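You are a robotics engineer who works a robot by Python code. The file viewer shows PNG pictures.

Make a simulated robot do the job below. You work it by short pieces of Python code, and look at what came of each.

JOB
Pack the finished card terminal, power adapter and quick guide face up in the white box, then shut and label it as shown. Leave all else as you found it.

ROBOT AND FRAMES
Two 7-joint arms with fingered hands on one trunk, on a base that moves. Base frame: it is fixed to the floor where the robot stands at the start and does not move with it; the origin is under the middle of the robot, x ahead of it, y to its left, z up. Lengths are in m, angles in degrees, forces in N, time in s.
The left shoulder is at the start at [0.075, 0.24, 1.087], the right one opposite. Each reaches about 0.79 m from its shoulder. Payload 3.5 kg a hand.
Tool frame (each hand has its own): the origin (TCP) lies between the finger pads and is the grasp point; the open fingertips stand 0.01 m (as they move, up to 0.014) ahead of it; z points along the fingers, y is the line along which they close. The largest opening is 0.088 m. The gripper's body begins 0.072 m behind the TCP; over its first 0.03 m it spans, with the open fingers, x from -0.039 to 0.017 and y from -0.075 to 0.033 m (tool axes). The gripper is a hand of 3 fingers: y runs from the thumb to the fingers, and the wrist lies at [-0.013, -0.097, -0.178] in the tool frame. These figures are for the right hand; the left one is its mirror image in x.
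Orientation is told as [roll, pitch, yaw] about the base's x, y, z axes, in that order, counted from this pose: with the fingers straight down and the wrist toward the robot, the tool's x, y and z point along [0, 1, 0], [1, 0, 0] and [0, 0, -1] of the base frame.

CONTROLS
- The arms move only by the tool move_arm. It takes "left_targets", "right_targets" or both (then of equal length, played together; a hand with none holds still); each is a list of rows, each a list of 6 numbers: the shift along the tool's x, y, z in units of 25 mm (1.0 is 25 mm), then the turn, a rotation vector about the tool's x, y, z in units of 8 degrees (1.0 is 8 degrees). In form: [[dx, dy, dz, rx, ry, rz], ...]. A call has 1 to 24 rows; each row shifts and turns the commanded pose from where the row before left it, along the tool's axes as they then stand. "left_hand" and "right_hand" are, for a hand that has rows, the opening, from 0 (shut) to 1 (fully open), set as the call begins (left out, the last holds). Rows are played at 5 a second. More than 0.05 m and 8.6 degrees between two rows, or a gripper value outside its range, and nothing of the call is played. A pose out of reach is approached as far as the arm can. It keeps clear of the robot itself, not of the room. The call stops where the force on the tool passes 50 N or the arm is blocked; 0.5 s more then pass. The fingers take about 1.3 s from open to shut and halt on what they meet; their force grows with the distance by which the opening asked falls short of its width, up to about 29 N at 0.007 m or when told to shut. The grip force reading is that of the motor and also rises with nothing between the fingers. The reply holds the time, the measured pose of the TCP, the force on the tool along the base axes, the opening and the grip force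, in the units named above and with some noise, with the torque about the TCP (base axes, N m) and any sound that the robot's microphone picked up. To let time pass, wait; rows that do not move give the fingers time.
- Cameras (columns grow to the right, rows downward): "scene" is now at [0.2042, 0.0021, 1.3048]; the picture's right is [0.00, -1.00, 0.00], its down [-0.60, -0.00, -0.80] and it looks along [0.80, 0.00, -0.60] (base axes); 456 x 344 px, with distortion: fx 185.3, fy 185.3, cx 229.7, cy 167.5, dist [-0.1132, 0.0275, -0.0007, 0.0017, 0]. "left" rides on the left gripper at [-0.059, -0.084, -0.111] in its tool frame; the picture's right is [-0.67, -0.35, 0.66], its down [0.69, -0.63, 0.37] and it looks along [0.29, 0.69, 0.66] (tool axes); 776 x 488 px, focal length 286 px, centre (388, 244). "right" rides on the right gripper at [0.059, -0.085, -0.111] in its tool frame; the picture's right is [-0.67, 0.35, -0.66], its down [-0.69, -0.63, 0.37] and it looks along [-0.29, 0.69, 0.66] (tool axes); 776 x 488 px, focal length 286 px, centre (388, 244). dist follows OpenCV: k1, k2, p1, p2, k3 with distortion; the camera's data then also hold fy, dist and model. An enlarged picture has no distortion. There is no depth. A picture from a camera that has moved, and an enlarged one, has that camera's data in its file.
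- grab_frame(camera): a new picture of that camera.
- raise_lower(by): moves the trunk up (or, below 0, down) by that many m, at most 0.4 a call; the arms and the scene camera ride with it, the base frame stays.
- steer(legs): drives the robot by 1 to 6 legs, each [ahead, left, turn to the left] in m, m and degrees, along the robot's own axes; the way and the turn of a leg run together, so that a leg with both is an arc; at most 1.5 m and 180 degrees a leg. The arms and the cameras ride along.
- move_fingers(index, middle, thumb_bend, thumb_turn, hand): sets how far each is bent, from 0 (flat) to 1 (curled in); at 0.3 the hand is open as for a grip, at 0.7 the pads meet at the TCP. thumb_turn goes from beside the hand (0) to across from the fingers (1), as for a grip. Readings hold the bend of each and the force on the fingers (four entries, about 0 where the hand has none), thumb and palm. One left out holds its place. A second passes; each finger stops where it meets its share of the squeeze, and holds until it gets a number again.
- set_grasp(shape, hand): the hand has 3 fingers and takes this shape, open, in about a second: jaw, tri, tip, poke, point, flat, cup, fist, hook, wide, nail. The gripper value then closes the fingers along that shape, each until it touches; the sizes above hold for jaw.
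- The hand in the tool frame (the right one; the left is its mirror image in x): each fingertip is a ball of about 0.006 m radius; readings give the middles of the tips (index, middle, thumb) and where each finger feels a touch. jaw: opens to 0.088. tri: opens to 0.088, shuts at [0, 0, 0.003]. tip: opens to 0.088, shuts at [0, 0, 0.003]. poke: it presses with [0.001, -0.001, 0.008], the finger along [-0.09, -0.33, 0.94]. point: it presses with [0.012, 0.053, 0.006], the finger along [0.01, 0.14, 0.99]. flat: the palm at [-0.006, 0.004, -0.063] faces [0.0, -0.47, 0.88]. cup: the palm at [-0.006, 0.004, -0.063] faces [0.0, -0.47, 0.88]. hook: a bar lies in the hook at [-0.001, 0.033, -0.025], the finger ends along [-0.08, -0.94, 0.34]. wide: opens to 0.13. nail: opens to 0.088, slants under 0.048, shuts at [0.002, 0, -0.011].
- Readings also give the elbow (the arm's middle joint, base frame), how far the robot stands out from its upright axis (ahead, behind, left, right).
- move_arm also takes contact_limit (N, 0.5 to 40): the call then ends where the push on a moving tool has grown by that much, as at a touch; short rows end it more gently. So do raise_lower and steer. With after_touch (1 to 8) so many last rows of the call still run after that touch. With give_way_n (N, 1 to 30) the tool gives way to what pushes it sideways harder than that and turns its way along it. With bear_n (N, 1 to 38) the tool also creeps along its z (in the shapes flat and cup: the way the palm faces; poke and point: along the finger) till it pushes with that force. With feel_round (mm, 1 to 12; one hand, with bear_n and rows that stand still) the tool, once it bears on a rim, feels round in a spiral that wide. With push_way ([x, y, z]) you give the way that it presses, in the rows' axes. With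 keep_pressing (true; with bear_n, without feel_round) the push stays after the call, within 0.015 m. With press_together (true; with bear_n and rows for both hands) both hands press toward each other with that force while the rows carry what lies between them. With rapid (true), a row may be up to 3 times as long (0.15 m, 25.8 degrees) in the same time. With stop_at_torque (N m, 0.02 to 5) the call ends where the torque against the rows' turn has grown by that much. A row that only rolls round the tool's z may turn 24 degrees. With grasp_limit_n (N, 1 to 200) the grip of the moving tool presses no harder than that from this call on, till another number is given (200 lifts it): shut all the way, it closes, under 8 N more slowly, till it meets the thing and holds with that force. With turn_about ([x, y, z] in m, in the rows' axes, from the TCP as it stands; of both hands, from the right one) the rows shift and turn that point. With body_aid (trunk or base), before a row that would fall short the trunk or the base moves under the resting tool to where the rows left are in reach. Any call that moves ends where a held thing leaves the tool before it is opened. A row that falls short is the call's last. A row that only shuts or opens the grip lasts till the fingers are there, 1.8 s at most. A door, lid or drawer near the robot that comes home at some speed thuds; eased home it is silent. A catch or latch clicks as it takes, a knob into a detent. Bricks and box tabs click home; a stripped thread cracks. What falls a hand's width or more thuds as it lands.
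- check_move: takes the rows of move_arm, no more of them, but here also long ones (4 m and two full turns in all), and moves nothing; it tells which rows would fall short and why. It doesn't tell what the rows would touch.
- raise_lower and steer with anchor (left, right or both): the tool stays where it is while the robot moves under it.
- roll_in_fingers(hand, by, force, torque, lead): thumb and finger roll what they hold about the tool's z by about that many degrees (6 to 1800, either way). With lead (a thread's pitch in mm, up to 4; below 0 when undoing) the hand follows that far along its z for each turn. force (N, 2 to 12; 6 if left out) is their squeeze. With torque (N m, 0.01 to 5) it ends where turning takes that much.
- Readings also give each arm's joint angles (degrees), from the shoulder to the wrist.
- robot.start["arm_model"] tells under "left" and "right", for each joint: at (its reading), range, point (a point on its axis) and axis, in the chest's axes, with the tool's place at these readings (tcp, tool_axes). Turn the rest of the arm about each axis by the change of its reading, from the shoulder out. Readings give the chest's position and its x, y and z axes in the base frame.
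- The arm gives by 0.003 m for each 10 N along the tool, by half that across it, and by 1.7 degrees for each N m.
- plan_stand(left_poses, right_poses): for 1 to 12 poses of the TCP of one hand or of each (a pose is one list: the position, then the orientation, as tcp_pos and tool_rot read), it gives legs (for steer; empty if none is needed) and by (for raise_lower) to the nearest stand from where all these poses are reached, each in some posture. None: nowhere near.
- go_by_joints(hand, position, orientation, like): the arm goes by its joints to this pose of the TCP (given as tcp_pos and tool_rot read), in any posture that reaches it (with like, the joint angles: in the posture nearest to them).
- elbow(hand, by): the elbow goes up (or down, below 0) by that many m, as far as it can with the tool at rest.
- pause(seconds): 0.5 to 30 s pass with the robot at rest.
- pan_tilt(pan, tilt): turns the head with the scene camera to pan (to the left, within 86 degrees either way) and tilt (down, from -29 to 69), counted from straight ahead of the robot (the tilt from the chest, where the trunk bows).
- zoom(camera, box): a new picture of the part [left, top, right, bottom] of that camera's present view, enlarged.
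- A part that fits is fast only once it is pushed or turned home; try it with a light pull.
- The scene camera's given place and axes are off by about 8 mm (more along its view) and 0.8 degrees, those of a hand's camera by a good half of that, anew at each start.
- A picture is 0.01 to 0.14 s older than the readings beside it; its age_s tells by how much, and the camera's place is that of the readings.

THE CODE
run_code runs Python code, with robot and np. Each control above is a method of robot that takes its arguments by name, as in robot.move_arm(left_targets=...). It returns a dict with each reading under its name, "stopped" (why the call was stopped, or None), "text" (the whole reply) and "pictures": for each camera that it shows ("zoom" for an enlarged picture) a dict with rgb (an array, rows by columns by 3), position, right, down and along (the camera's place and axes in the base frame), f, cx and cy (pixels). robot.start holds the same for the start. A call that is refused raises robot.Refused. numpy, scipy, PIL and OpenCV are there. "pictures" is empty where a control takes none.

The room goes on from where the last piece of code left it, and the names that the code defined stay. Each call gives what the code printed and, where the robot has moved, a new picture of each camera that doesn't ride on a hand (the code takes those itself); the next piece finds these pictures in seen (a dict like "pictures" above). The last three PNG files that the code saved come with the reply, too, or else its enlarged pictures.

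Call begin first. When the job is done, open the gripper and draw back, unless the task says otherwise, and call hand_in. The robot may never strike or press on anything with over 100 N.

Request:
begin()

```text
The code runs in /workdir/runs/start0.
t: 0.0
left_tcp_pos: [0.4473, 0.3704, 0.9874]
left_tool_rot: [-0.1, 0.0, 0.0]
left_wrist_force: [-0.5, -0.2, 0.3]
left_torque: [-0.02, -0.02, 0.05]
left_finger_gap: 0.0875
left_gripper_force: 0.0
left_shape: jaw
left_bend: [0.3, 0.3, 0.3, 0.97]
left_finger forces: [0.1, 0.1, 0.0, 0.0, 0.1, 0.1]
left_fingertips: [[-0.0047, 0.0489, 0.0018], [0.0085, 0.0502, 0.0025], [-0.0002, -0.0504, 0.0012]]
left_joint angles: [12.2, 88.0, 18.3, 126.4, 102.8, -92.4, 67.7]
left_elbow: [0.1209, 0.5415, 1.0822]
right_tcp_pos: [0.4051, -0.011, 1.04]
right_tool_rot: [0.0, 0.1, 0.1]
right_wrist_force: [-0.3, -0.6, -0.4]
right_torque: [0.01, -0.03, 0.02]
right_finger_gap: 0.0877
right_gripper_force: 0.0
right_shape: jaw
right_bend: [0.3, 0.3, 0.3, 0.97]
right_finger forces: [0.0, 0.0, 0.1, 0.0, 0.0, 0.1]
right_fingertips: [[0.0046, 0.0488, 0.002], [-0.0089, 0.0504, 0.0029], [-0.0005, -0.0505, 0.0009]]
right_joint angles: [128.3, 48.2, -81.1, 127.0, -130.8, 105.4, -105.5]
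right_elbow: [0.338, -0.3082, 1.2723]
trunk travel left (down, up): [-0.175, 0.28]
robot x, y, heading: [-0.0002, -0.0003, -0.1]
stands out: [0.511, 0.23, 0.608, 0.365]
chest position: [0.035, 0.0019, 1.0936]
chest axes: [[0.9782, -0.0003, -0.2078], [0.0, 1.0, -0.0013], [0.2078, 0.0013, 0.9782]]
head pan, tilt: [0.2, 24.9]
at 0 s; pictures: scene
```

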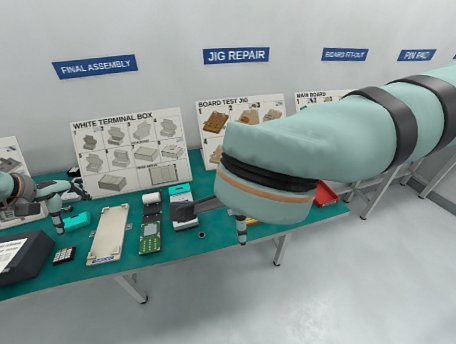

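```python
print(robot.start.keys())
print(robot.start['arm_model'])
print({k:(v if k!='rgb' else v.shape) for k,v in robot.start['pictures']['scene'].items()})
r=robot.zoom(camera='scene',box=[60,100,200,205])
r=robot.grab_frame(camera='left')
from PIL import Image
Image.fromarray(r['pictures']['left']['rgb']).save('l.png')
r=robot.grab_frame(camera='right')
Image.fromarray(r['pictures']['right']['rgb']).save('r.png')
r=robot.zoom(camera='scene',box=[60,100,200,205])
Image.fromarray(r['pictures']['zoom']['rgb']).save('z.png')
```

```text
dict_keys(['stopped', 'text', 't', 'left_tcp_pos', 'left_tool_rot', 'left_wrist_force', 'left_torque', 'left_finger_gap', 'left_gripper_force', 'left_shape', 'left_bend', 'left_finger forces', 'left_fingertips', 'left_joint angles', 'left_elbow', 'right_tcp_pos', 'right_tool_rot', 'right_wrist_force', 'right_torque', 'right_finger_gap', 'right_gripper_force', 'right_shape', 'right_bend', 'right_finger forces', 'right_fingertips', 'right_joint angles', 'right_elbow', 'trunk travel left (down, up)', 'robot x, y, heading', 'stands out', 'chest position', 'chest axes', 'head pan, tilt', 'pictures', 'arm_model'])
{'left': {'at': [12.2, 88.01, 18.34, 126.38, 102.77, -92.44, 67.68], 'range': [[-66.0, 170.0], [-23.0, 147.0], [-147.0, 147.0], [2.0, 144.0], [-164.0, 164.0], [-164.0, 164.0], [-172.0, 172.0]], 'point': [[0.0365, 0.1715, 0.0009], [0.0406, 0.2388, 0.0014], [0.0469, 0.3289, -0.0009], [0.0864, 0.5378, 0.0081], [0.1627, 0.5026, 0.0545], [0.2898, 0.3803, 0.1361], [0.3314, 0.3804, 0.1001]], 'axis': [[0.0012, -0.955, -0.2968], [0.9768, -0.0624, 0.2047], [-0.0692, -0.9973, 0.0262], [0.4997, -0.0574, -0.8643], [-0.6541, 0.6292, -0.4199], [-0.9024, -0.329, -0.2783], [-0.7557, -0.0016, 0.6549]], 'slides': [False, False, False, False, False, False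, False], 'tcp': [0.4218, 0.368, -0.0175], 'tool_axes': [[-0.0007, 1.0, 0.0017], [0.9778, 0.0003, 0.2094], [0.2094, 0.0018, -0.9778]]}, 'right': {'at': [128.27, 48.24, -81.08, 126.97, -130.83, 105.41, -105.54], 'range': [[-66.0, 170.0], [-23.0, 147.0], [-147.0, 147.0], [2.0, 144.0], [-164.0, 164.0], [-164.0, 164.0], [-172.0, 172.0]], 'point': [[0.0365, -0.1745, 0.0005], [0.0521, -0.2324, 0.0312], [0.1127, -0.2628, 0.0909], [0.2628, -0.3067, 0.2352], [0.2688, -0.2111, 0.2294], [0.2375, -0.0261, 0.1785], [0.2791, -0.026, 0.1425]], 'axis': [[-0.0006, -0.9557, 0.2943], [0.6216, -0.2309, -0.7485], [0.6707, -0.3366, 0.6609], [-0.6769, 0.0865, 0.731], [-0.1611, 0.9516, -0.2618], [-0.168, 0.2337, -0.9577], [0.756, 0.0015, -0.6545]], 'slides': [False, False, False, False, False, False, False], 'tcp': [0.3696, -0.0131, 0.025], 'tool_axes': [[-0.0003, 1.0, 0.0018], [0.9777, 0.0, 0.2099], [0.2099, 0.0019, -0.9777]]}}
{'position': array([0.2042, 0.0021, 1.3048]), 'right': array([ 3.4e-03, -1.0e+00,  6.0e-04]), 'down': array([-0.6009, -0.0025, -0.7993]), 'along': array([ 0.7993,  0.0023, -0.601 ]), 'f': 185.3, 'cx': 229.7, 'cy': 167.5, 'fy': 185.3, 'dist': array([-0.1132,  0.0275, -0.0007,  0.0017,  0.    ]), 'model': 'radial', 'age_s': 0.044, 'rgb': (344, 456, 3)}
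at 0 s; pictures: l.png, r.png, z.png
```

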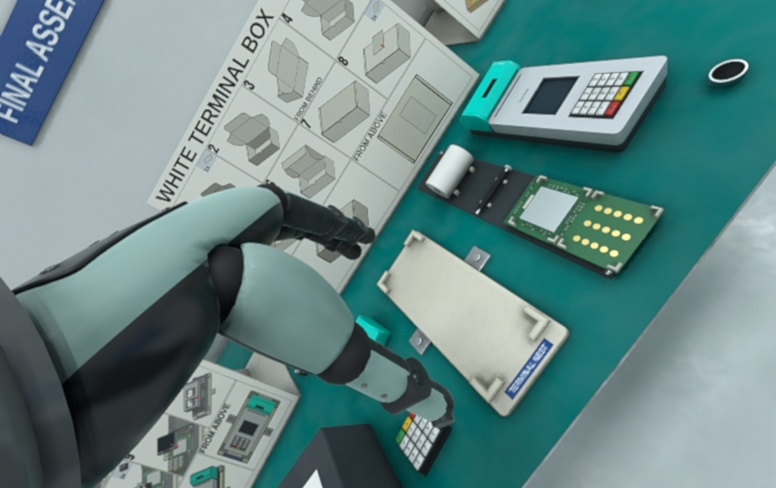

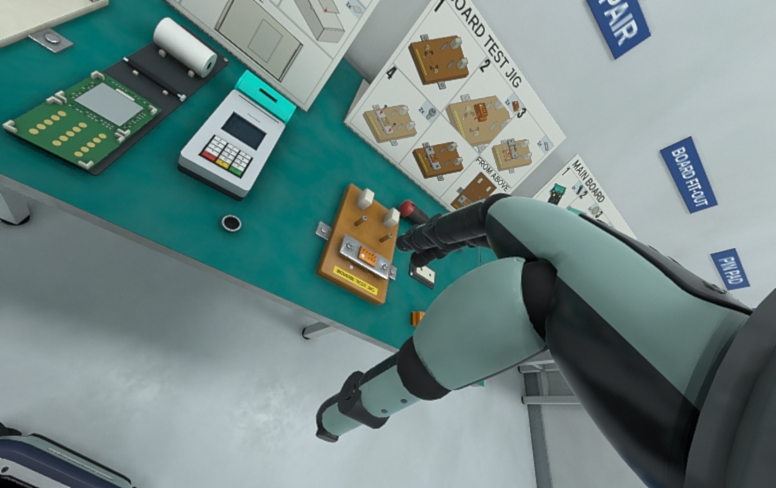

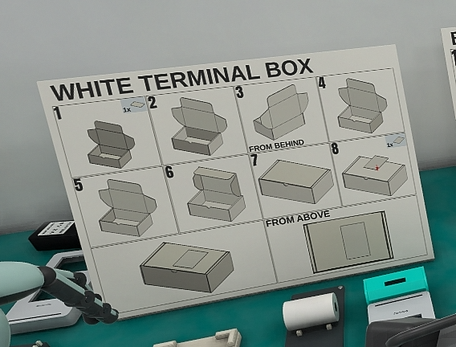

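```python
import cv2
def save(name,rgb,s=1):
    im=Image.fromarray(rgb)
    if s!=1: im=im.resize((int(im.width*s),int(im.height*s)),Image.LANCZOS)
    im.save(name)
ims=[]
for p in (80,40,-45,-85):
    r=robot.pan_tilt(pan=p,tilt=20)
    ims.append(r['pictures']['scene']['rgb'])
save('a.png',np.vstack([np.hstack(ims[:2]),np.hstack(ims[2:])]),1.6)
```

```text
Traceback (most recent call last):
  File "code2", line 9, in <module>
    ims.append(r['pictures']['scene']['rgb'])
               ~~~~~~~~~~~~~^^^^^^^^^
KeyError: 'scene'
at 2 s; pictures: scene
```

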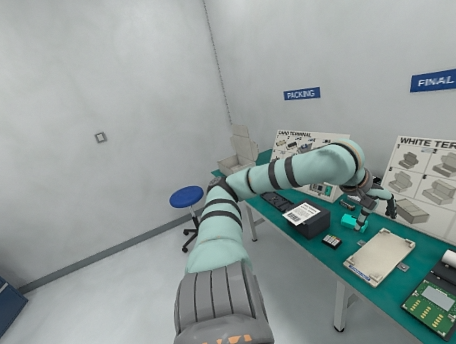

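```python
def scene():
    return robot.grab_frame(camera='scene')['pictures']['scene']
r=robot.zoom(camera='scene',box=[200,110,360,230]); save('z.png',r['pictures']['zoom']['rgb'],2)
ims=[]
for p,t in ((55,20),(30,35),(-45,20),(-85,20)):
    r=robot.pan_tilt(pan=p,tilt=t)
    ims.append(scene()['rgb'])
save('a.png',np.vstack([np.hstack(ims[:2]),np.hstack(ims[2:])]),1.6)
```

```text
at 8 s; pictures: scene, z.png, a.png
```

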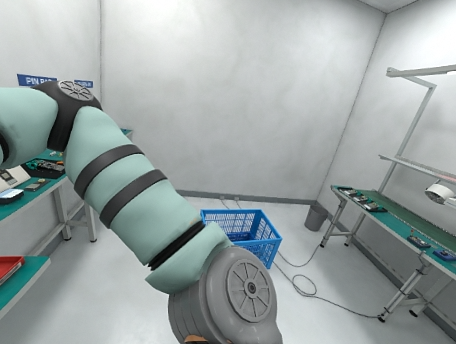

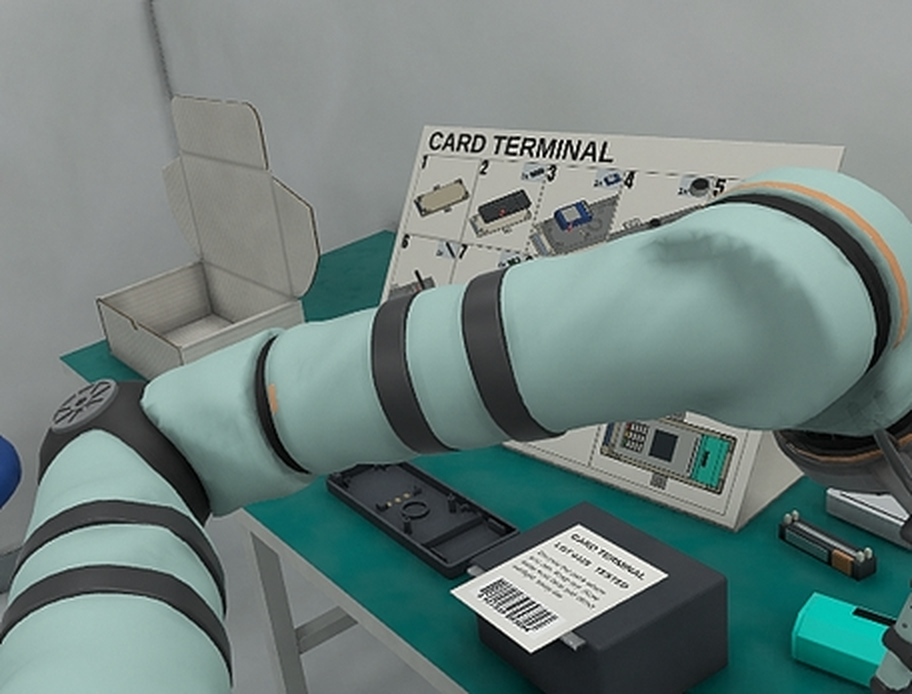

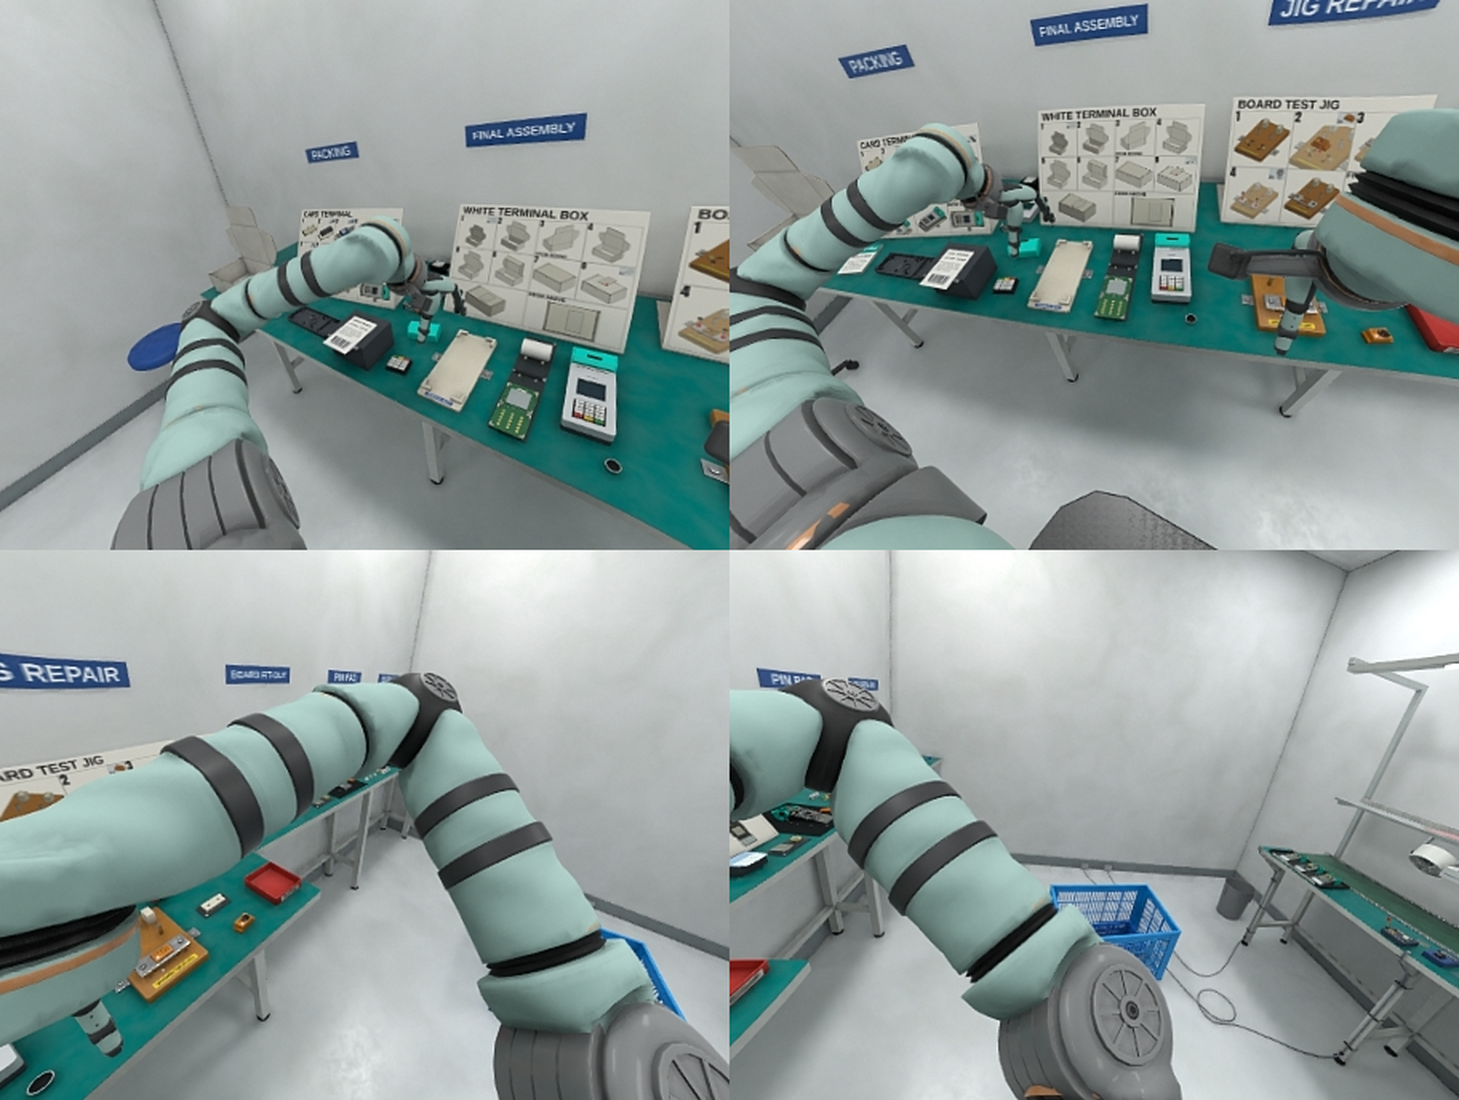

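```python
from scipy.spatial.transform import Rotation as Rot
np.set_printoptions(precision=4,suppress=True,linewidth=160)
R0=np.array([[0,1,0],[1,0,0],[0,0,-1]],float).T
def RM(rpy): return Rot.from_euler('xyz',rpy,degrees=True).as_matrix()@R0
def RPY(R): return Rot.from_matrix(R@R0.T).as_euler('xyz',degrees=True)
def ray(pic,u,v):
    if 'dist' in pic and pic['dist'] is not None and np.any(pic['dist']):
        K=np.array([[pic['f'],0,pic['cx']],[0,pic.get('fy',pic['f']),pic['cy']],[0,0,1]])
        x,y=cv2.undistortPointsIter(np.array([[[u,v]]],float),K,np.array(pic['dist'],float),None,None,(3,50,1e-9))[0,0]
    else:
        x=(u-pic['cx'])/pic['f'];y=(v-pic['cy'])/pic.get('fy',pic['f'])
    d=np.array(pic['along'])+x*np.array(pic['right'])+y*np.array(pic['down'])
    return np.array(pic['position']),d/np.linalg.norm(d)
def onz(pic,u,v,z):
    o,d=ray(pic,u,v); return o+d*(z-o[2])/d[2]
def proj(pic,P):
    q=np.array(P,float)-pic['position']; x=q@pic['right'];y=q@pic['down'];z=q@pic['along']
    x/=z;y/=z
    if 'dist' in pic and pic['dist'] is not None and np.any(pic['dist']):
        k1,k2,p1,p2,k3=pic['dist'];r2=x*x+y*y;s=1+k1*r2+k2*r2**2+k3*r2**3
        x,y=x*s+2*p1*x*y+p2*(r2+2*x*x),y*s+p1*(r2+2*y*y)+2*p2*x*y
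    return np.array([pic['cx']+pic['f']*x,pic['cy']+pic.get('fy',pic['f'])*y])
def tri(*obs):
    A=np.zeros((3,3));b=np.zeros(3);rs=[]
    for pic,u,v in obs:
        o,d=ray(pic,u,v);M=np.eye(3)-np.outer(d,d);A+=M;b+=M@o;rs.append((o,M))
    P=np.linalg.solve(A,b)
    return P,[round(float(np.linalg.norm(M@(P-o))),4) for o,M in rs]
def zoom(cam,box,name=None,s=1):
    p=robot.zoom(camera=cam,box=[int(b) for b in box])['pictures']['zoom']
    if name: save(name,p['rgb'],s)
    return p
def grab(cam,name=None,s=1):
    p=robot.grab_frame(camera=cam)['pictures'][cam]
    if name: save(name,p['rgb'],s)
    return p
r=robot.pan_tilt(pan=28,tilt=25)
S0=grab('scene','s.png',2)
print(r['text'])
```

```text
t: 10.2
left_tcp_pos: [0.4477, 0.3703, 0.9876]
left_tool_rot: [-0.1, 0.0, 0.0]
left_wrist_force: [0.7, -0.1, 1.1]
left_torque: [0.01, 0.0, -0.01]
left_finger_gap: 0.0875
left_gripper_force: 0.0
left_shape: jaw
left_bend: [0.3, 0.3, 0.3, 0.97]
left_finger forces: [0.1, 0.1, 0.0, 0.1, 0.0, 0.1]
left_fingertips: [[-0.0047, 0.0489, 0.0018], [0.0085, 0.0502, 0.0025], [-0.0002, -0.0504, 0.0012]]
left_joint angles: [12.4, 88.1, 18.1, 126.3, 102.9, -92.3, 67.7]
left_elbow: [0.1217, 0.5412, 1.0863]
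right_tcp_pos: [0.4053, -0.011, 1.0397]
right_tool_rot: [-0.1, 0.1, 0.1]
right_wrist_force: [-1.2, 0.5, -0.3]
right_torque: [0.03, 0.03, 0.01]
right_finger_gap: 0.0877
right_gripper_force: 0.1
right_shape: jaw
right_bend: [0.3, 0.3, 0.3, 0.97]
right_finger forces: [0.1, 0.0, 0.0, 0.0, 0.1, 0.1]
right_fingertips: [[0.0046, 0.0488, 0.002], [-0.0089, 0.0504, 0.0029], [-0.0005, -0.0505, 0.0009]]
right_joint angles: [128.2, 48.2, -81.1, 126.9, -130.8, 105.4, -105.6]
right_elbow: [0.3415, -0.3074, 1.2678]
trunk travel left (down, up): [-0.175, 0.28]
robot x, y, heading: [-0.0002, -0.0003, -0.1]
stands out: [0.511, 0.23, 0.608, 0.365]
chest position: [0.035, 0.0019, 1.0936]
chest axes: [[0.9782, -0.0003, -0.2078], [0.0, 1.0, -0.0014], [0.2078, 0.0013, 0.9782]]
head pan, tilt: [27.9, 25.1]
at 10 s; pictures: scene, s.png
```

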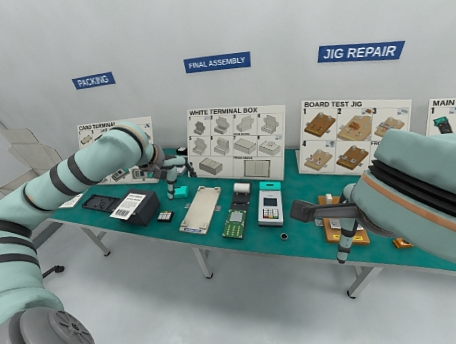

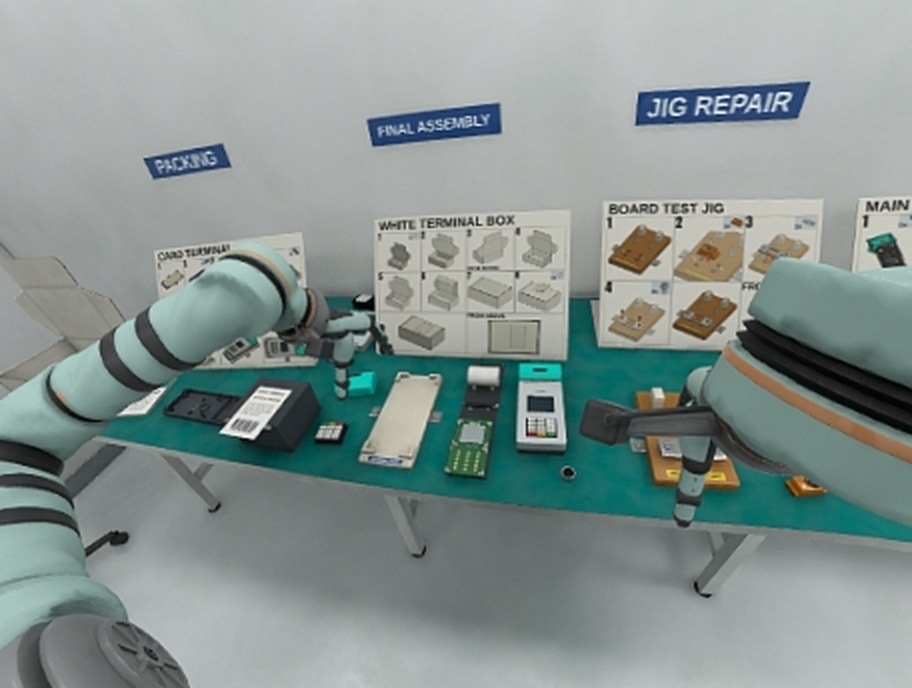

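```python
a=zoom('scene',[186,108,238,147]);b=zoom('scene',[234,108,286,147]);c=zoom('scene',[186,136,246,181]);d=zoom('scene',[230,136,290,181])
print(a['rgb'].shape)
save('a.png',np.vstack([np.hstack([a['rgb'],b['rgb']]),np.hstack([c['rgb'],d['rgb']])]),1.7)
L0=grab('left');R0p=grab('right')
a=zoom('left',[170,0,500,200],'b.png',1.5)
```

```text
(347, 456, 3)
at 10 s; pictures: a.png, b.png
```

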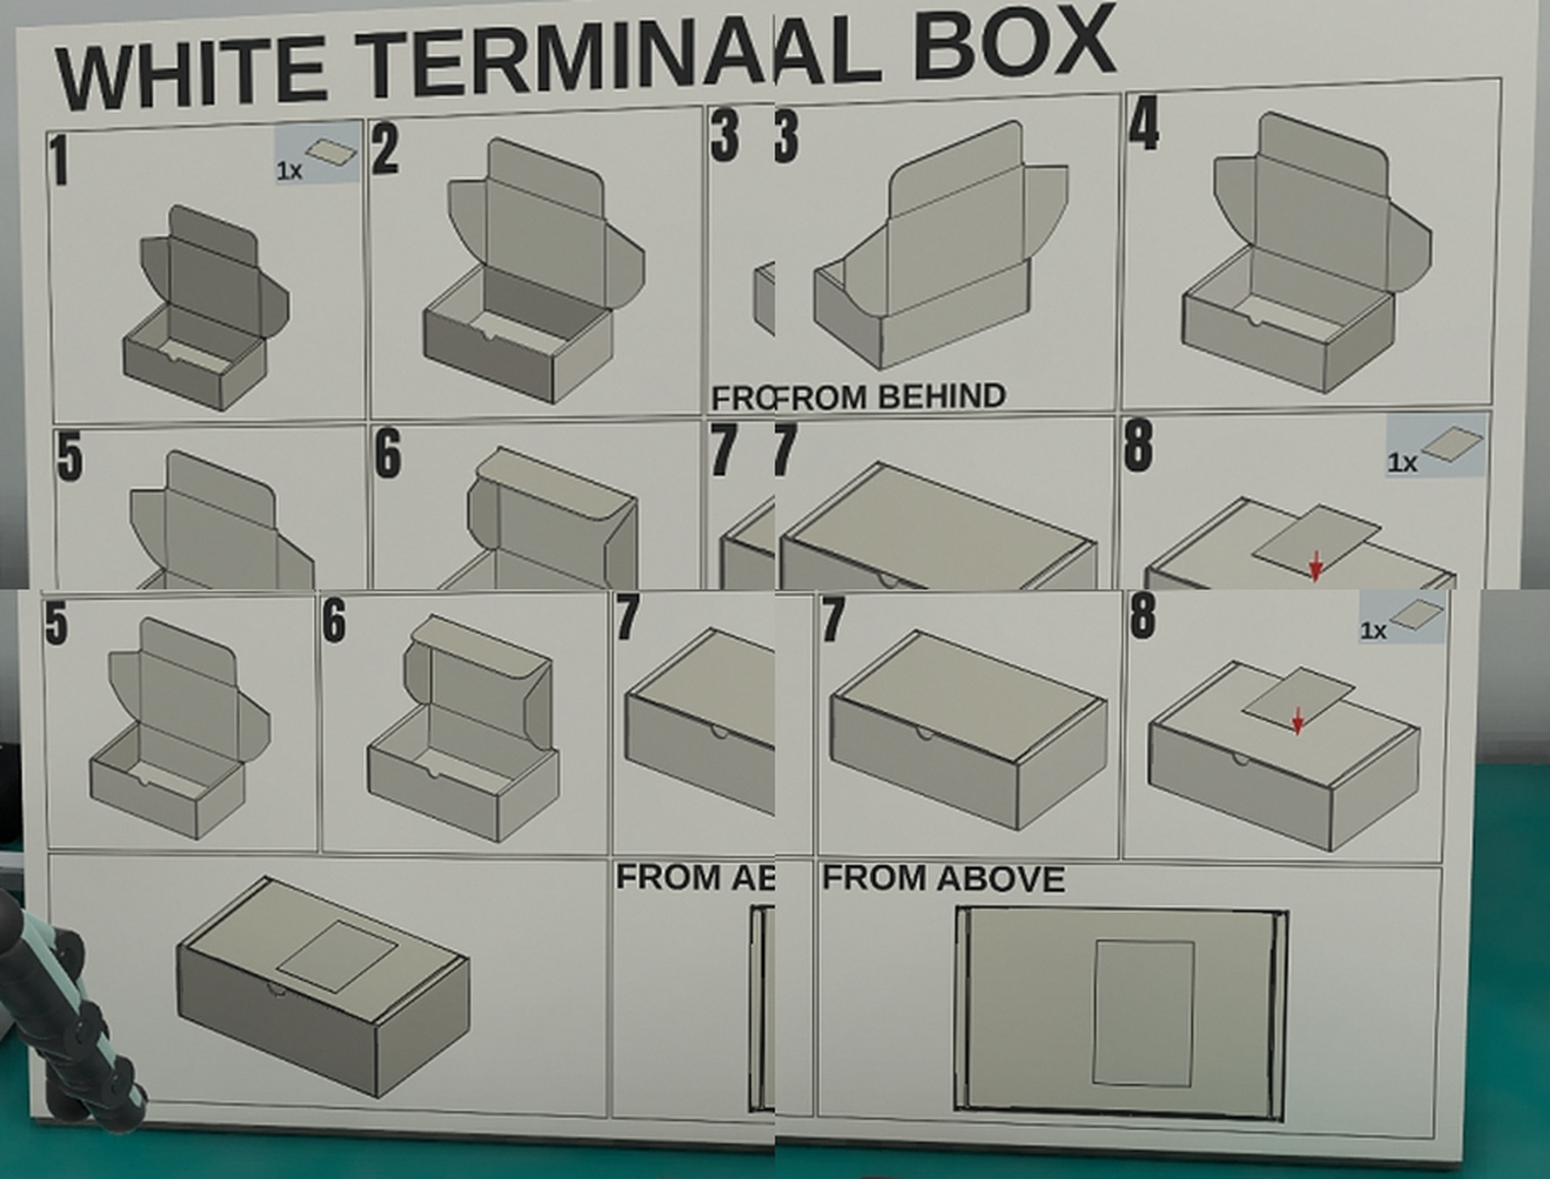

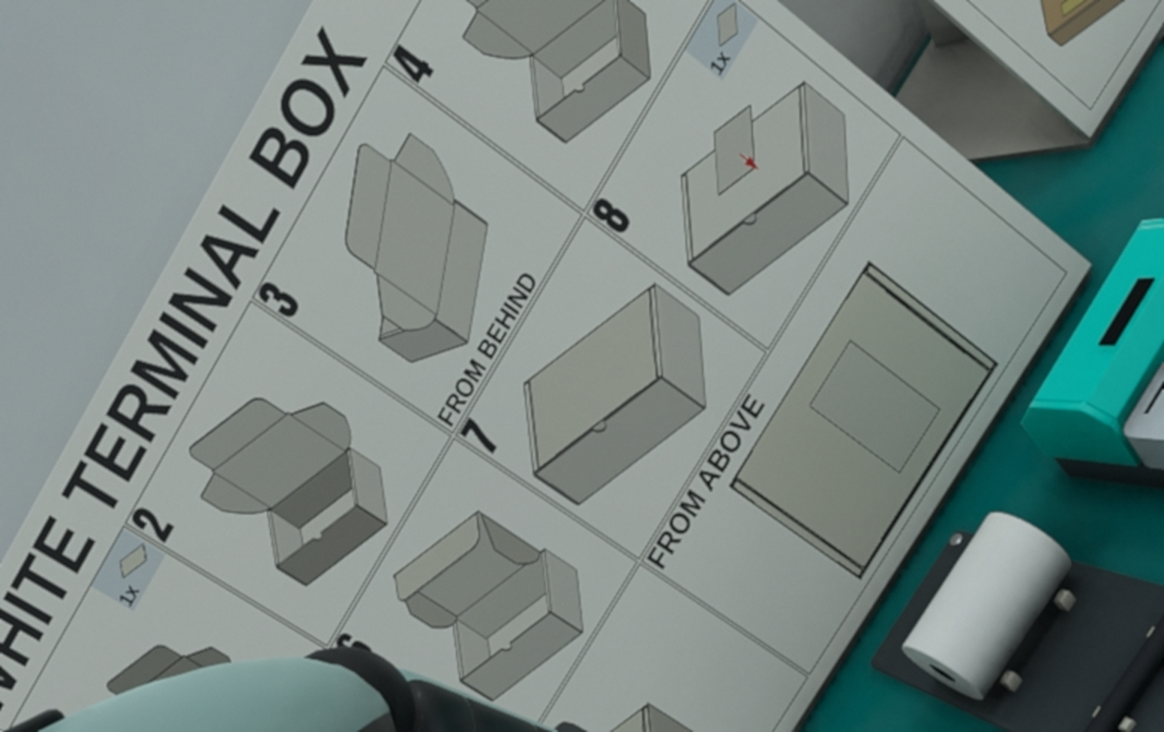

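```python
print(tri((S0,284,236),(L0,728,72),(R0p,231,223)))
print(tri((L0,728,72),(R0p,231,223)))
save('l.png',L0['rgb']);save('r.png',R0p['rgb'])
for z in (0.76,0.8):
  print([onz(S0,u/2,v/2,z) for u,v in [(100,437),(250,465),(400,490),(600,516),(900,541)]])
```

```text
(array([0.5165, 0.0946, 0.8115]), [0.0103, 0.0021, 0.0088])
(array([0.5134, 0.0947, 0.8066]), [0.0037, 0.0037])
[array([0.2132, 1.0441, 0.76  ]), array([0.3363, 0.6321, 0.76  ]), array([0.4217, 0.3393, 0.76  ]), array([0.5072, 0.0347, 0.76  ]), array([ 0.6233, -0.3471,  0.76  ])]
[array([0.2117, 0.9713, 0.8   ]), array([0.3258, 0.5895, 0.8   ]), array([0.4049, 0.3181, 0.8   ]), array([0.4842, 0.0358, 0.8   ]), array([ 0.5918, -0.3181,  0.8   ])]
at 10 s; pictures: l.png, r.png
```

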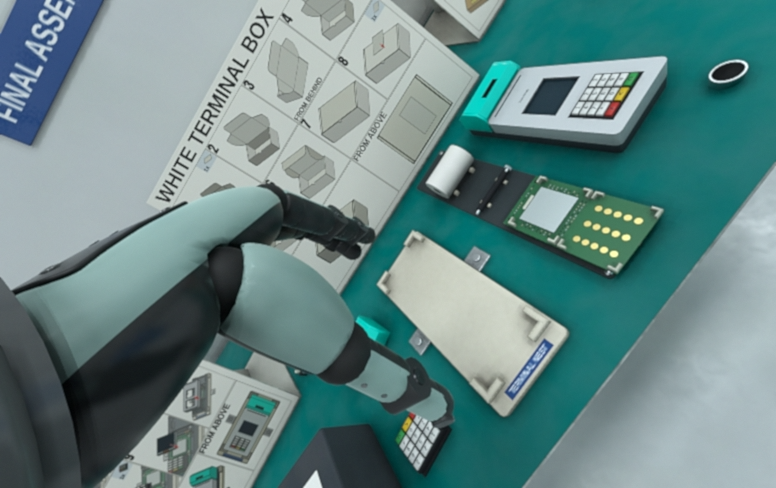

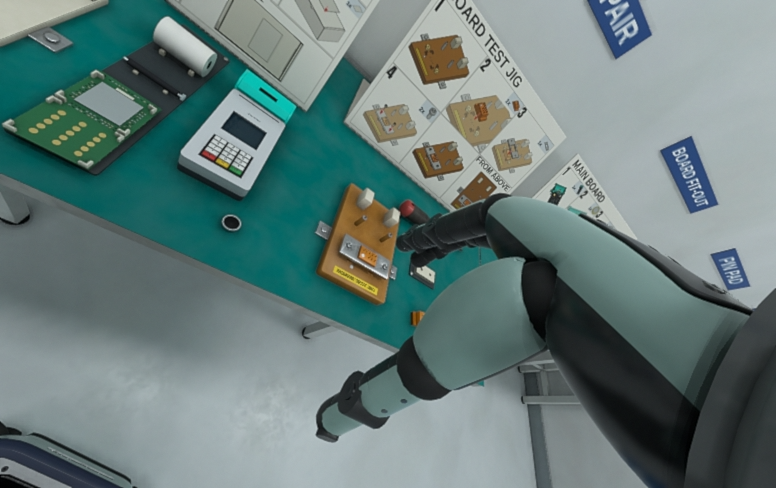

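```python
ST={}
def upd(r):
    for k,v in r.items():
        if k not in('pictures','text'): ST[k]=v
    return r
upd(r)
def pose(h): return np.array(ST[h+'_tcp_pos'],float),RM(ST[h+'_tool_rot'])
def mkrows(p0,Ra,p1,Rb,step=0.03,astep=7.0,n=None):
    rv=Rot.from_matrix(Ra.T@Rb).as_rotvec()
    if n is None: n=max(1,int(np.ceil(np.linalg.norm(p1-p0)/step)),int(np.ceil(np.degrees(np.linalg.norm(rv))/astep)))
    rows=[];Rc=Ra.copy()
    for i in range(n):
        d=Rc.T@(p1-p0)/n
        rows.append(list(d/0.025)+list(np.degrees(rv)/n/8))
        Rc=Rc@Rot.from_rotvec(rv/n).as_matrix()
    return [[float(x) for x in q] for q in rows]
def st(h):
    print(h,'p',np.array(ST[h+'_tcp_pos']),'rot',ST[h+'_tool_rot'],'F',ST[h+'_wrist_force'],'gap',ST[h+'_finger_gap'],'gf',ST[h+'_gripper_force'],'j',ST[h+'_joint angles'],'stop',ST['stopped'])
def mv(h,p=None,R=None,grip=None,step=0.03,astep=7.0,n=None,show=True,**kw):
    p0,Ra=pose(h)
    p=p0 if p is None else np.array(p,float); R=Ra if R is None else R
    rows=mkrows(p0,Ra,p,R,step,astep,n)
    for i in range(0,len(rows),24):
        a={h+'_targets':rows[i:i+24]}
        if grip is not None: a[h+'_hand']=grip
        r=upd(robot.move_arm(**a,**kw))
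        if r['stopped']: break
    if show: st(h)
    return r
def chk(h,p,R):
    p0,Ra=pose(h)
    return robot.check_move(**{h+'_targets':mkrows(p0,Ra,np.array(p,float),R,n=8)})['text']
r=upd(robot.raise_lower(by=0.12))
print(chk('right',[0.36,-0.3,1.12],RM([0,0,0])))
r=mv('right',[0.36,-0.3,1.12],RM([0,0,0]))
print(r['text'])
```

```text
every row is in reach
right fingertips at the last pose, as now bent (base frame): [[0.407, -0.295, 1.119], [0.408, -0.309, 1.118], [0.308, -0.3, 1.12]]
right p [ 0.3579 -0.3022  1.1194] rot [0.1, -0.1, 0.1] F [0.2, -0.2, -0.3] gap 0.0878 gf 0.0 j [157.8, 112.9, -147.0, 143.6, -130.2, 75.0, -139.6] stop None
t: 15.5
left_tcp_pos: [0.4463, 0.3694, 1.108]
left_tool_rot: [0.0, 0.0, 0.0]
left_wrist_force: [-0.5, 0.2, -0.6]
left_torque: [-0.01, 0.0, -0.01]
left_finger_gap: 0.0875
left_gripper_force: 0.0
left_shape: jaw
left_bend: [0.3, 0.3, 0.3, 0.97]
left_finger forces: [0.0, 0.1, 0.0, 0.1, 0.0, 0.0]
left_fingertips: [[-0.0047, 0.0489, 0.0018], [0.0085, 0.0502, 0.0025], [-0.0002, -0.0504, 0.0012]]
left_joint angles: [34.1, 97.1, -21.0, 119.9, 98.0, -74.8, 63.3]
left_elbow: [0.104, 0.5314, 1.2667]
right_tcp_pos: [0.3579, -0.3022, 1.1194]
right_tool_rot: [0.1, -0.1, 0.1]
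right_wrist_force: [0.2, -0.2, -0.3]
right_torque: [-0.04, 0.0, -0.02]
right_finger_gap: 0.0878
right_gripper_force: 0.0
right_shape: jaw
right_bend: [0.3, 0.3, 0.3, 0.97]
right_finger forces: [0.0, 0.0, 0.0, 0.0, 0.0, 0.0]
right_fingertips: [[0.0046, 0.0488, 0.002], [-0.0089, 0.0504, 0.0029], [-0.0005, -0.0505, 0.0009]]
right_joint angles: [157.8, 112.9, -147.0, 143.6, -130.2, 75.0, -139.6]
right_elbow: [0.0608, -0.5235, 1.3212]
right joints allow a turn about the tool's z of: [0.0, -20.0]
trunk travel left (down, up): [-0.295, 0.16]
robot x, y, heading: [-0.0002, -0.0003, -0.1]
stands out: [0.511, 0.23, 0.601, 0.596]
chest position: [-0.0078, -0.0001, 1.2192]
chest axes: [[0.9975, -0.0001, -0.0703], [0.0001, 1.0, 0.0001], [0.0703, -0.0001, 0.9975]]
head pan, tilt: [27.9, 25.1]
at 16 s; pictures: scene
```

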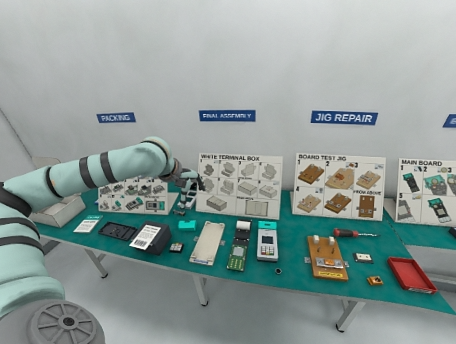

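```python
AM=robot.start['arm_model']
def fk(h,q,full=False):
    m=AM[h];R=np.eye(3);t=np.zeros(3);pts=[];axs=[]
    for i in range(7):
        a=np.array(m['axis'][i]);a=a/np.linalg.norm(a);p=np.array(m['point'][i])
        pts.append(R@p+t);axs.append(R@a)
        Ri=Rot.from_rotvec(a*np.radians(q[i]-m['at'][i])).as_matrix()
        t=R@(p-Ri@p)+t;R=R@Ri
    P=R@np.array(m['tcp'])+t;Rt=R@np.array(m['tool_axes']).T
    return (P,Rt,pts,axs) if full else (P,Rt)
def chest(): return np.array(ST['chest position']),np.array(ST['chest axes']).T
def fkb(h,q):
    c,C=chest();P,Rt=fk(h,q);return c+C@P,C@Rt
for h in('left','right'):
    P,R=fkb(h,ST[h+'_joint angles']);print(P,RPY(R))
import itertools
ql=np.array(ST['left_joint angles'])
Pl,Rl=fk('left',ql)
for s in itertools.product([1,-1],repeat=4):
    q=ql*np.array([1,1,s[0],1,s[1],s[2],s[3]]);P,R=fk('right',q)
    if np.linalg.norm(P-Pl*[1,-1,1])<0.03: print(s,P,Pl,R,Rl)
for h in('left','right'):
    print(h);P,R,pts,axs=fk(h,[0]*7,True);print(np.array(pts),np.array(axs),P,R)
robot.pan_tilt(pan=50,tilt=30)
S1=grab('scene','s.png',2)
```

```text
[0.4438 0.3687 1.1096] [ 0.0484 -0.3398  0.1112]
[ 0.3544 -0.3029  1.122 ] [ 0.139  -0.303   0.1981]
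(1, 1, 1, 1) [ 0.4582 -0.3714 -0.0786] [ 0.4581  0.3688 -0.0776] [[ 0.0016  0.9971  0.0761]
 [ 1.     -0.0016  0.0016]
 [ 0.0017  0.0761 -0.9971]] [[-0.0021  0.9971  0.0762]
 [ 1.      0.002   0.0008]
 [ 0.0006  0.0762 -0.9971]]
(1, -1, -1, 1) [ 0.447  -0.3502 -0.0826] [ 0.4581  0.3688 -0.0776] [[-0.6049 -0.2728  0.748 ]
 [-0.5921  0.7822 -0.1936]
 [-0.5324 -0.5601 -0.6347]] [[-0.0021  0.9971  0.0762]
 [ 1.      0.002   0.0008]
 [ 0.0006  0.0762 -0.9971]]
left
[[ 0.0365  0.1715  0.0009]
 [ 0.0364  0.2389  0.001 ]
 [ 0.0367  0.2391 -0.0894]
 [ 0.0662  0.2394 -0.3001]
 [ 0.0376  0.2394 -0.3917]
 [ 0.0382  0.2396 -0.5861]
 [ 0.0384  0.2398 -0.6411]] [[ 0.0012 -0.9549 -0.2968]
 [ 1.      0.0003  0.003 ]
 [-0.003  -0.0012  1.    ]
 [ 0.0005 -1.     -0.0012]
 [-0.003  -0.0012  1.    ]
 [-0.0011 -0.8666  0.4991]
 [-0.0031 -0.0013  1.    ]] [ 0.0092  0.2273 -0.7865] [[-0.0006  0.8005 -0.5993]
 [ 1.      0.0012  0.0007]
 [ 0.0013 -0.5993 -0.8005]]
right
[[ 0.0365 -0.1745  0.0005]
 [ 0.0364 -0.2419  0.0004]
 [ 0.0367 -0.2417 -0.0899]
 [ 0.0662 -0.2416 -0.3006]
 [ 0.0376 -0.2414 -0.3923]
 [ 0.0382 -0.2412 -0.5867]
 [ 0.0383 -0.2411 -0.6417]] [[-0.0006 -0.9557  0.2943]
 [-1.     -0.0003 -0.0029]
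 [ 0.003   0.0013 -1.    ]
 [ 0.0002 -1.     -0.0013]
 [ 0.003   0.0013 -1.    ]
 [ 0.0016 -0.8653 -0.5013]
 [ 0.0029  0.0013 -1.    ]] [ 0.0091 -0.2283 -0.7871] [[-0.0002  0.8004 -0.5995]
 [ 1.      0.0009  0.0009]
 [ 0.0012 -0.5995 -0.8004]]
at 17 s; pictures: scene, s.png
```

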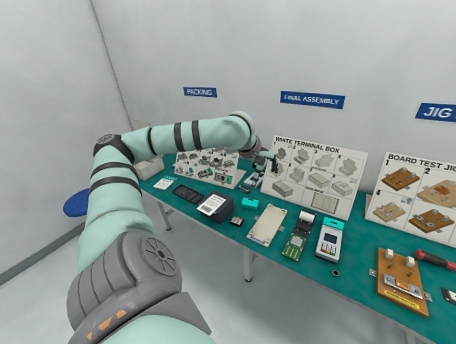

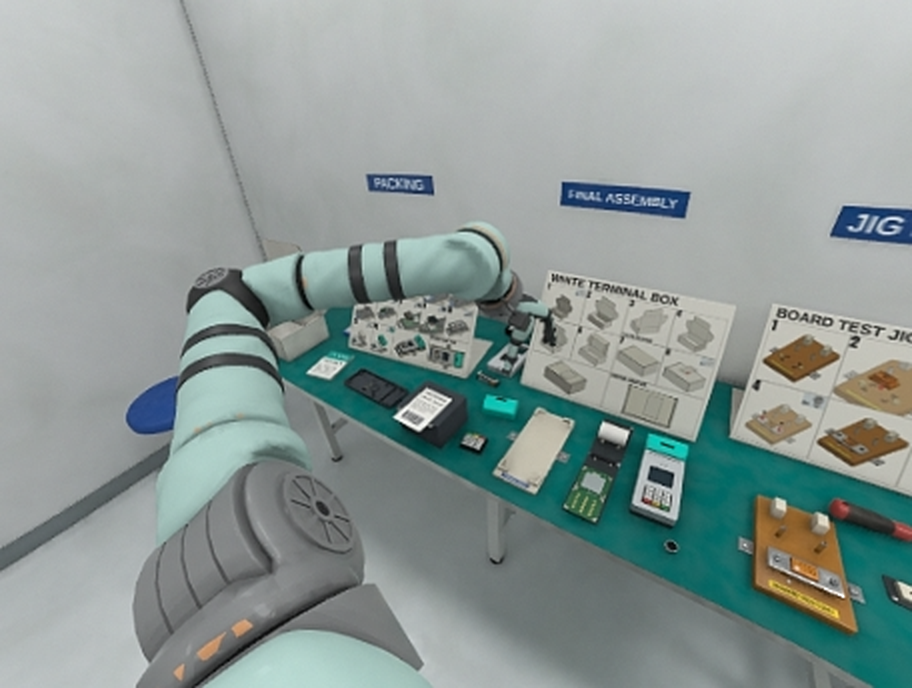

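```python
def gj(h,p,R,like=None):
    kw={} if like is None else {'like':[float(x) for x in like]}
    r=upd(robot.go_by_joints(hand=h,position=[float(x) for x in p],orientation=[float(x) for x in RPY(R)],**kw)); st(h); return r
try:
    r=gj('right',[0.42,-0.37,1.12],RM([0,0,0]),like=[15,85,15,125,100,-90,67])
except robot.Refused as e: print(e)
print(onz(S1,150/2,408/2,0.5),onz(S1,150/2,408/2,0.6))
for nm,u,v in [('guide',330,365),('box',290,360),('term',660,480),('lab',418,405)]:
    print(nm,onz(S1,u/2,v/2,0.8))
```

```text
right p [ 0.4207 -0.3717  1.1201] rot [0.1, -0.1, 0.0] F [-0.7, -0.1, 0.1] gap 0.0878 gf 0.1 j [16.4, 89.6, 3.7, 123.5, 101.1, -88.0, 65.9] stop None
[-0.2717  1.7208  0.5   ] [-0.2332  1.5467  0.6   ]
guide [0.3303 1.0192 0.8   ]
box [0.2441 1.1361 0.8   ]
term [0.6542 0.1763 0.8   ]
lab [0.4292 0.6943 0.8   ]
at 21 s; pictures: scene
```

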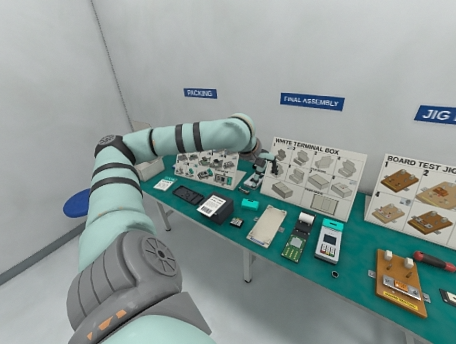

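```python
r=upd(robot.steer(legs=[[0,0,16.5],[0,0.62,0]]))
print(r['stopped'],r['robot x, y, heading'],r['stands out'])
robot.pan_tilt(pan=0,tilt=40)
S2=grab('scene','s.png',2)
```

```text
None [-0.1757, 0.5938, 16.8] [0.511, 0.264, 0.602, 0.603]
at 28 s; pictures: scene, s.png
```

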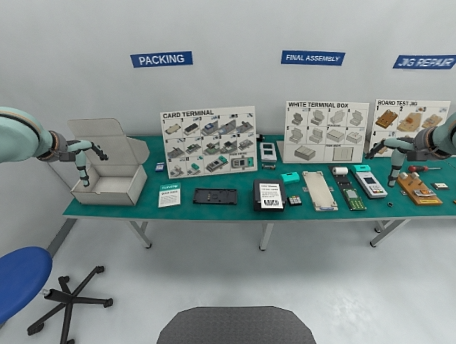

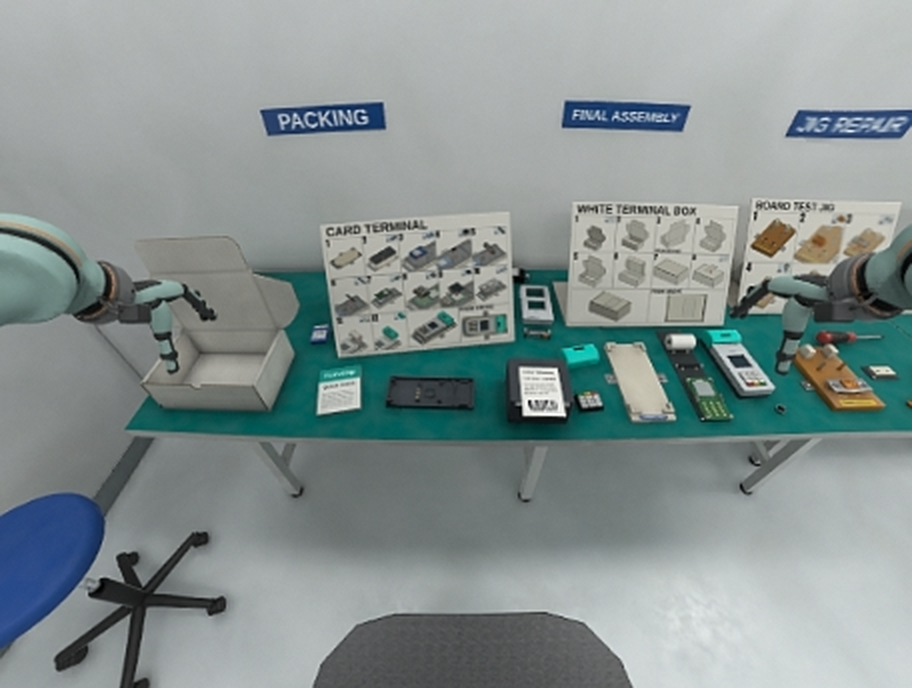

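```python
a=zoom('scene',[245,125,305,180],'a.png',2)
b=zoom('scene',[60,110,190,215],'b.png',2)
c=zoom('scene',[155,100,265,185],'c.png',2)
```

```text
at 28 s; pictures: a.png, b.png, c.png
```

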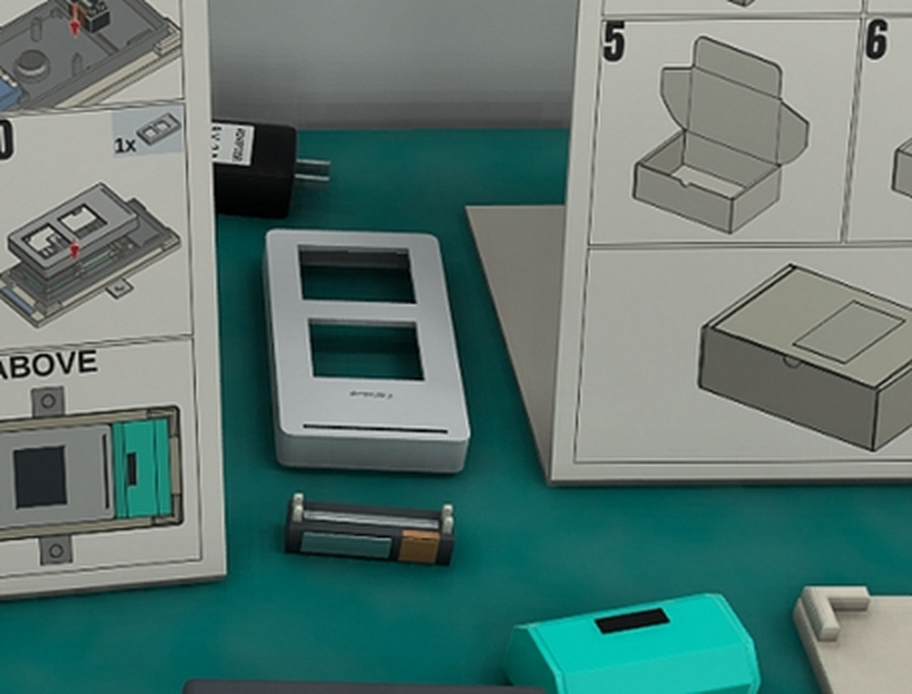

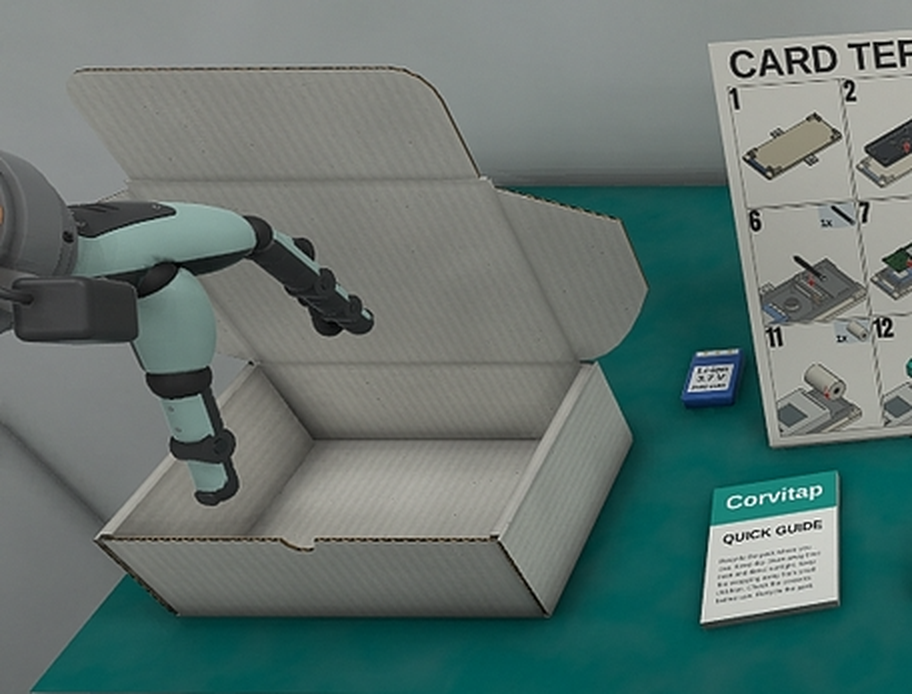

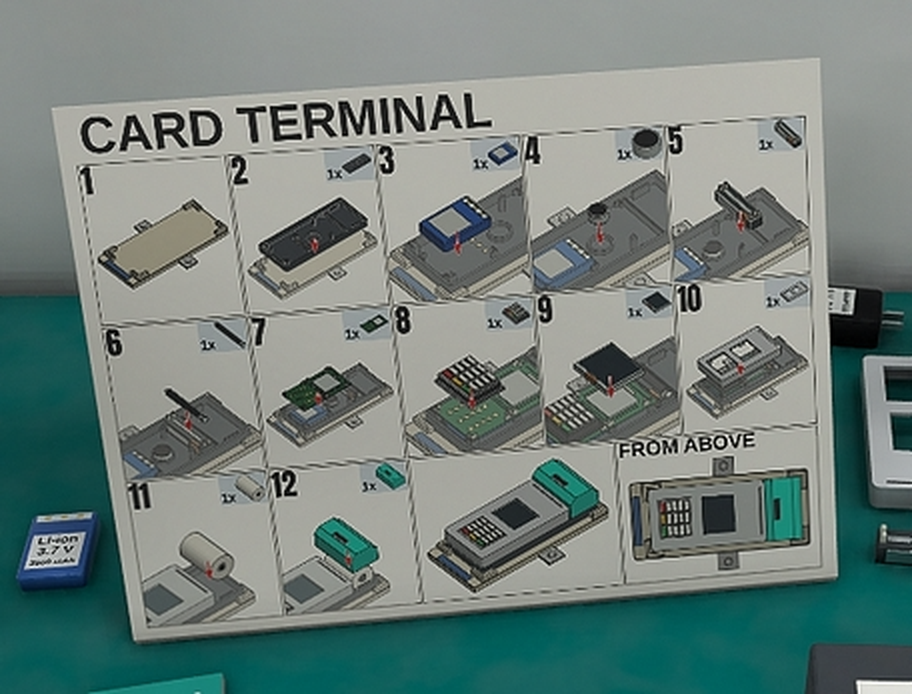

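```python
ZB=0.80
e=[onz(S2,u/2,v/2,ZB) for u,v in [(128,430),(300,437),(456,440),(700,437),(900,430)]]
print(np.array(e)); 
d=e[0]-e[-1];print(np.degrees(np.arctan2(-d[0],d[1])))
TH=16.5
def setB(th):
    global RB,TH
    TH=th;RB=Rot.from_euler('z',th,degrees=True).as_matrix()
setB(TH)
def W(p): return RB@np.array(p,float)
def B(p): return RB.T@np.array(p,float)
def RMB(rpy): return RB@RM(rpy)
print([B(x) for x in e])
for nm,u,v in [('boxFL',178,616),('boxFR',548,616),('boxBR',633,440),('guideFL',700,628),('guideFR',838,606),('guideBR',838,473),('guideBL',714,488),('boardL',770,448)]:
    print(nm,B(onz(b,u/2,v/2,ZB)))
for nm,u,v in [('adp',288,218),('boardR',226,580),('board2L',550,485),('back',450,130),('b2foot',467,206),('shellB',270,240)]:
    print(nm,B(onz(a,u/2,v/2,ZB)))
for nm,u,v in [('stoolwheel',222,606),('w2',203,540),('w3',65,662),('legL',297,493),('legM',524,500),('legR',745,492)]:
    print(nm,B(onz(S2,u/2,v/2,0.0)))
print(B([*ST['robot x, y, heading'][:2],0]))
```

```text
[[ 0.092   1.3984  0.8   ]
 [ 0.2015  1.0314  0.8   ]
 [ 0.2884  0.7375  0.8   ]
 [ 0.4247  0.2713  0.8   ]
 [ 0.5566 -0.1653  0.8   ]]
16.546661048743434
[array([0.4854, 1.3147, 0.8   ]), array([0.4861, 0.9317, 0.8   ]), array([0.486 , 0.6253, 0.8   ]), array([0.4842, 0.1395, 0.8   ]), array([ 0.4867, -0.3166,  0.8   ])]
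boxFL [0.5431 1.2658 0.8   ]
boxFR [0.5441 1.0163 0.8   ]
boxBR [0.7063 1.013  0.8   ]
guideFL [0.535  0.9111 0.8   ]
guideFR [0.5529 0.8224 0.8   ]
guideBR [0.6728 0.8463 0.8   ]
guideBL [0.6575 0.9361 0.8   ]
boardL [0.6982 0.9041 0.8   ]
adp [0.992  0.4333 0.8   ]
boardR [0.7522 0.4869 0.8   ]
board2L [0.8078 0.3488 0.8   ]
back [1.0653 0.3449 0.8   ]
b2foot [1.0019 0.348  0.8   ]
shellB [0.9748 0.4437 0.8   ]
stoolwheel [0.2941 1.4163 0.    ]
w2 [0.4979 1.5805 0.    ]
w3 [0.1421 1.8422 0.    ]
legL [0.6986 1.2679 0.    ]
legM [0.6871 0.3695 0.    ]
legR [ 0.6868 -0.5466  0.    ]
[0.0002 0.6192 0.    ]
at 28 s; pictures: none, as the robot has not moved
```

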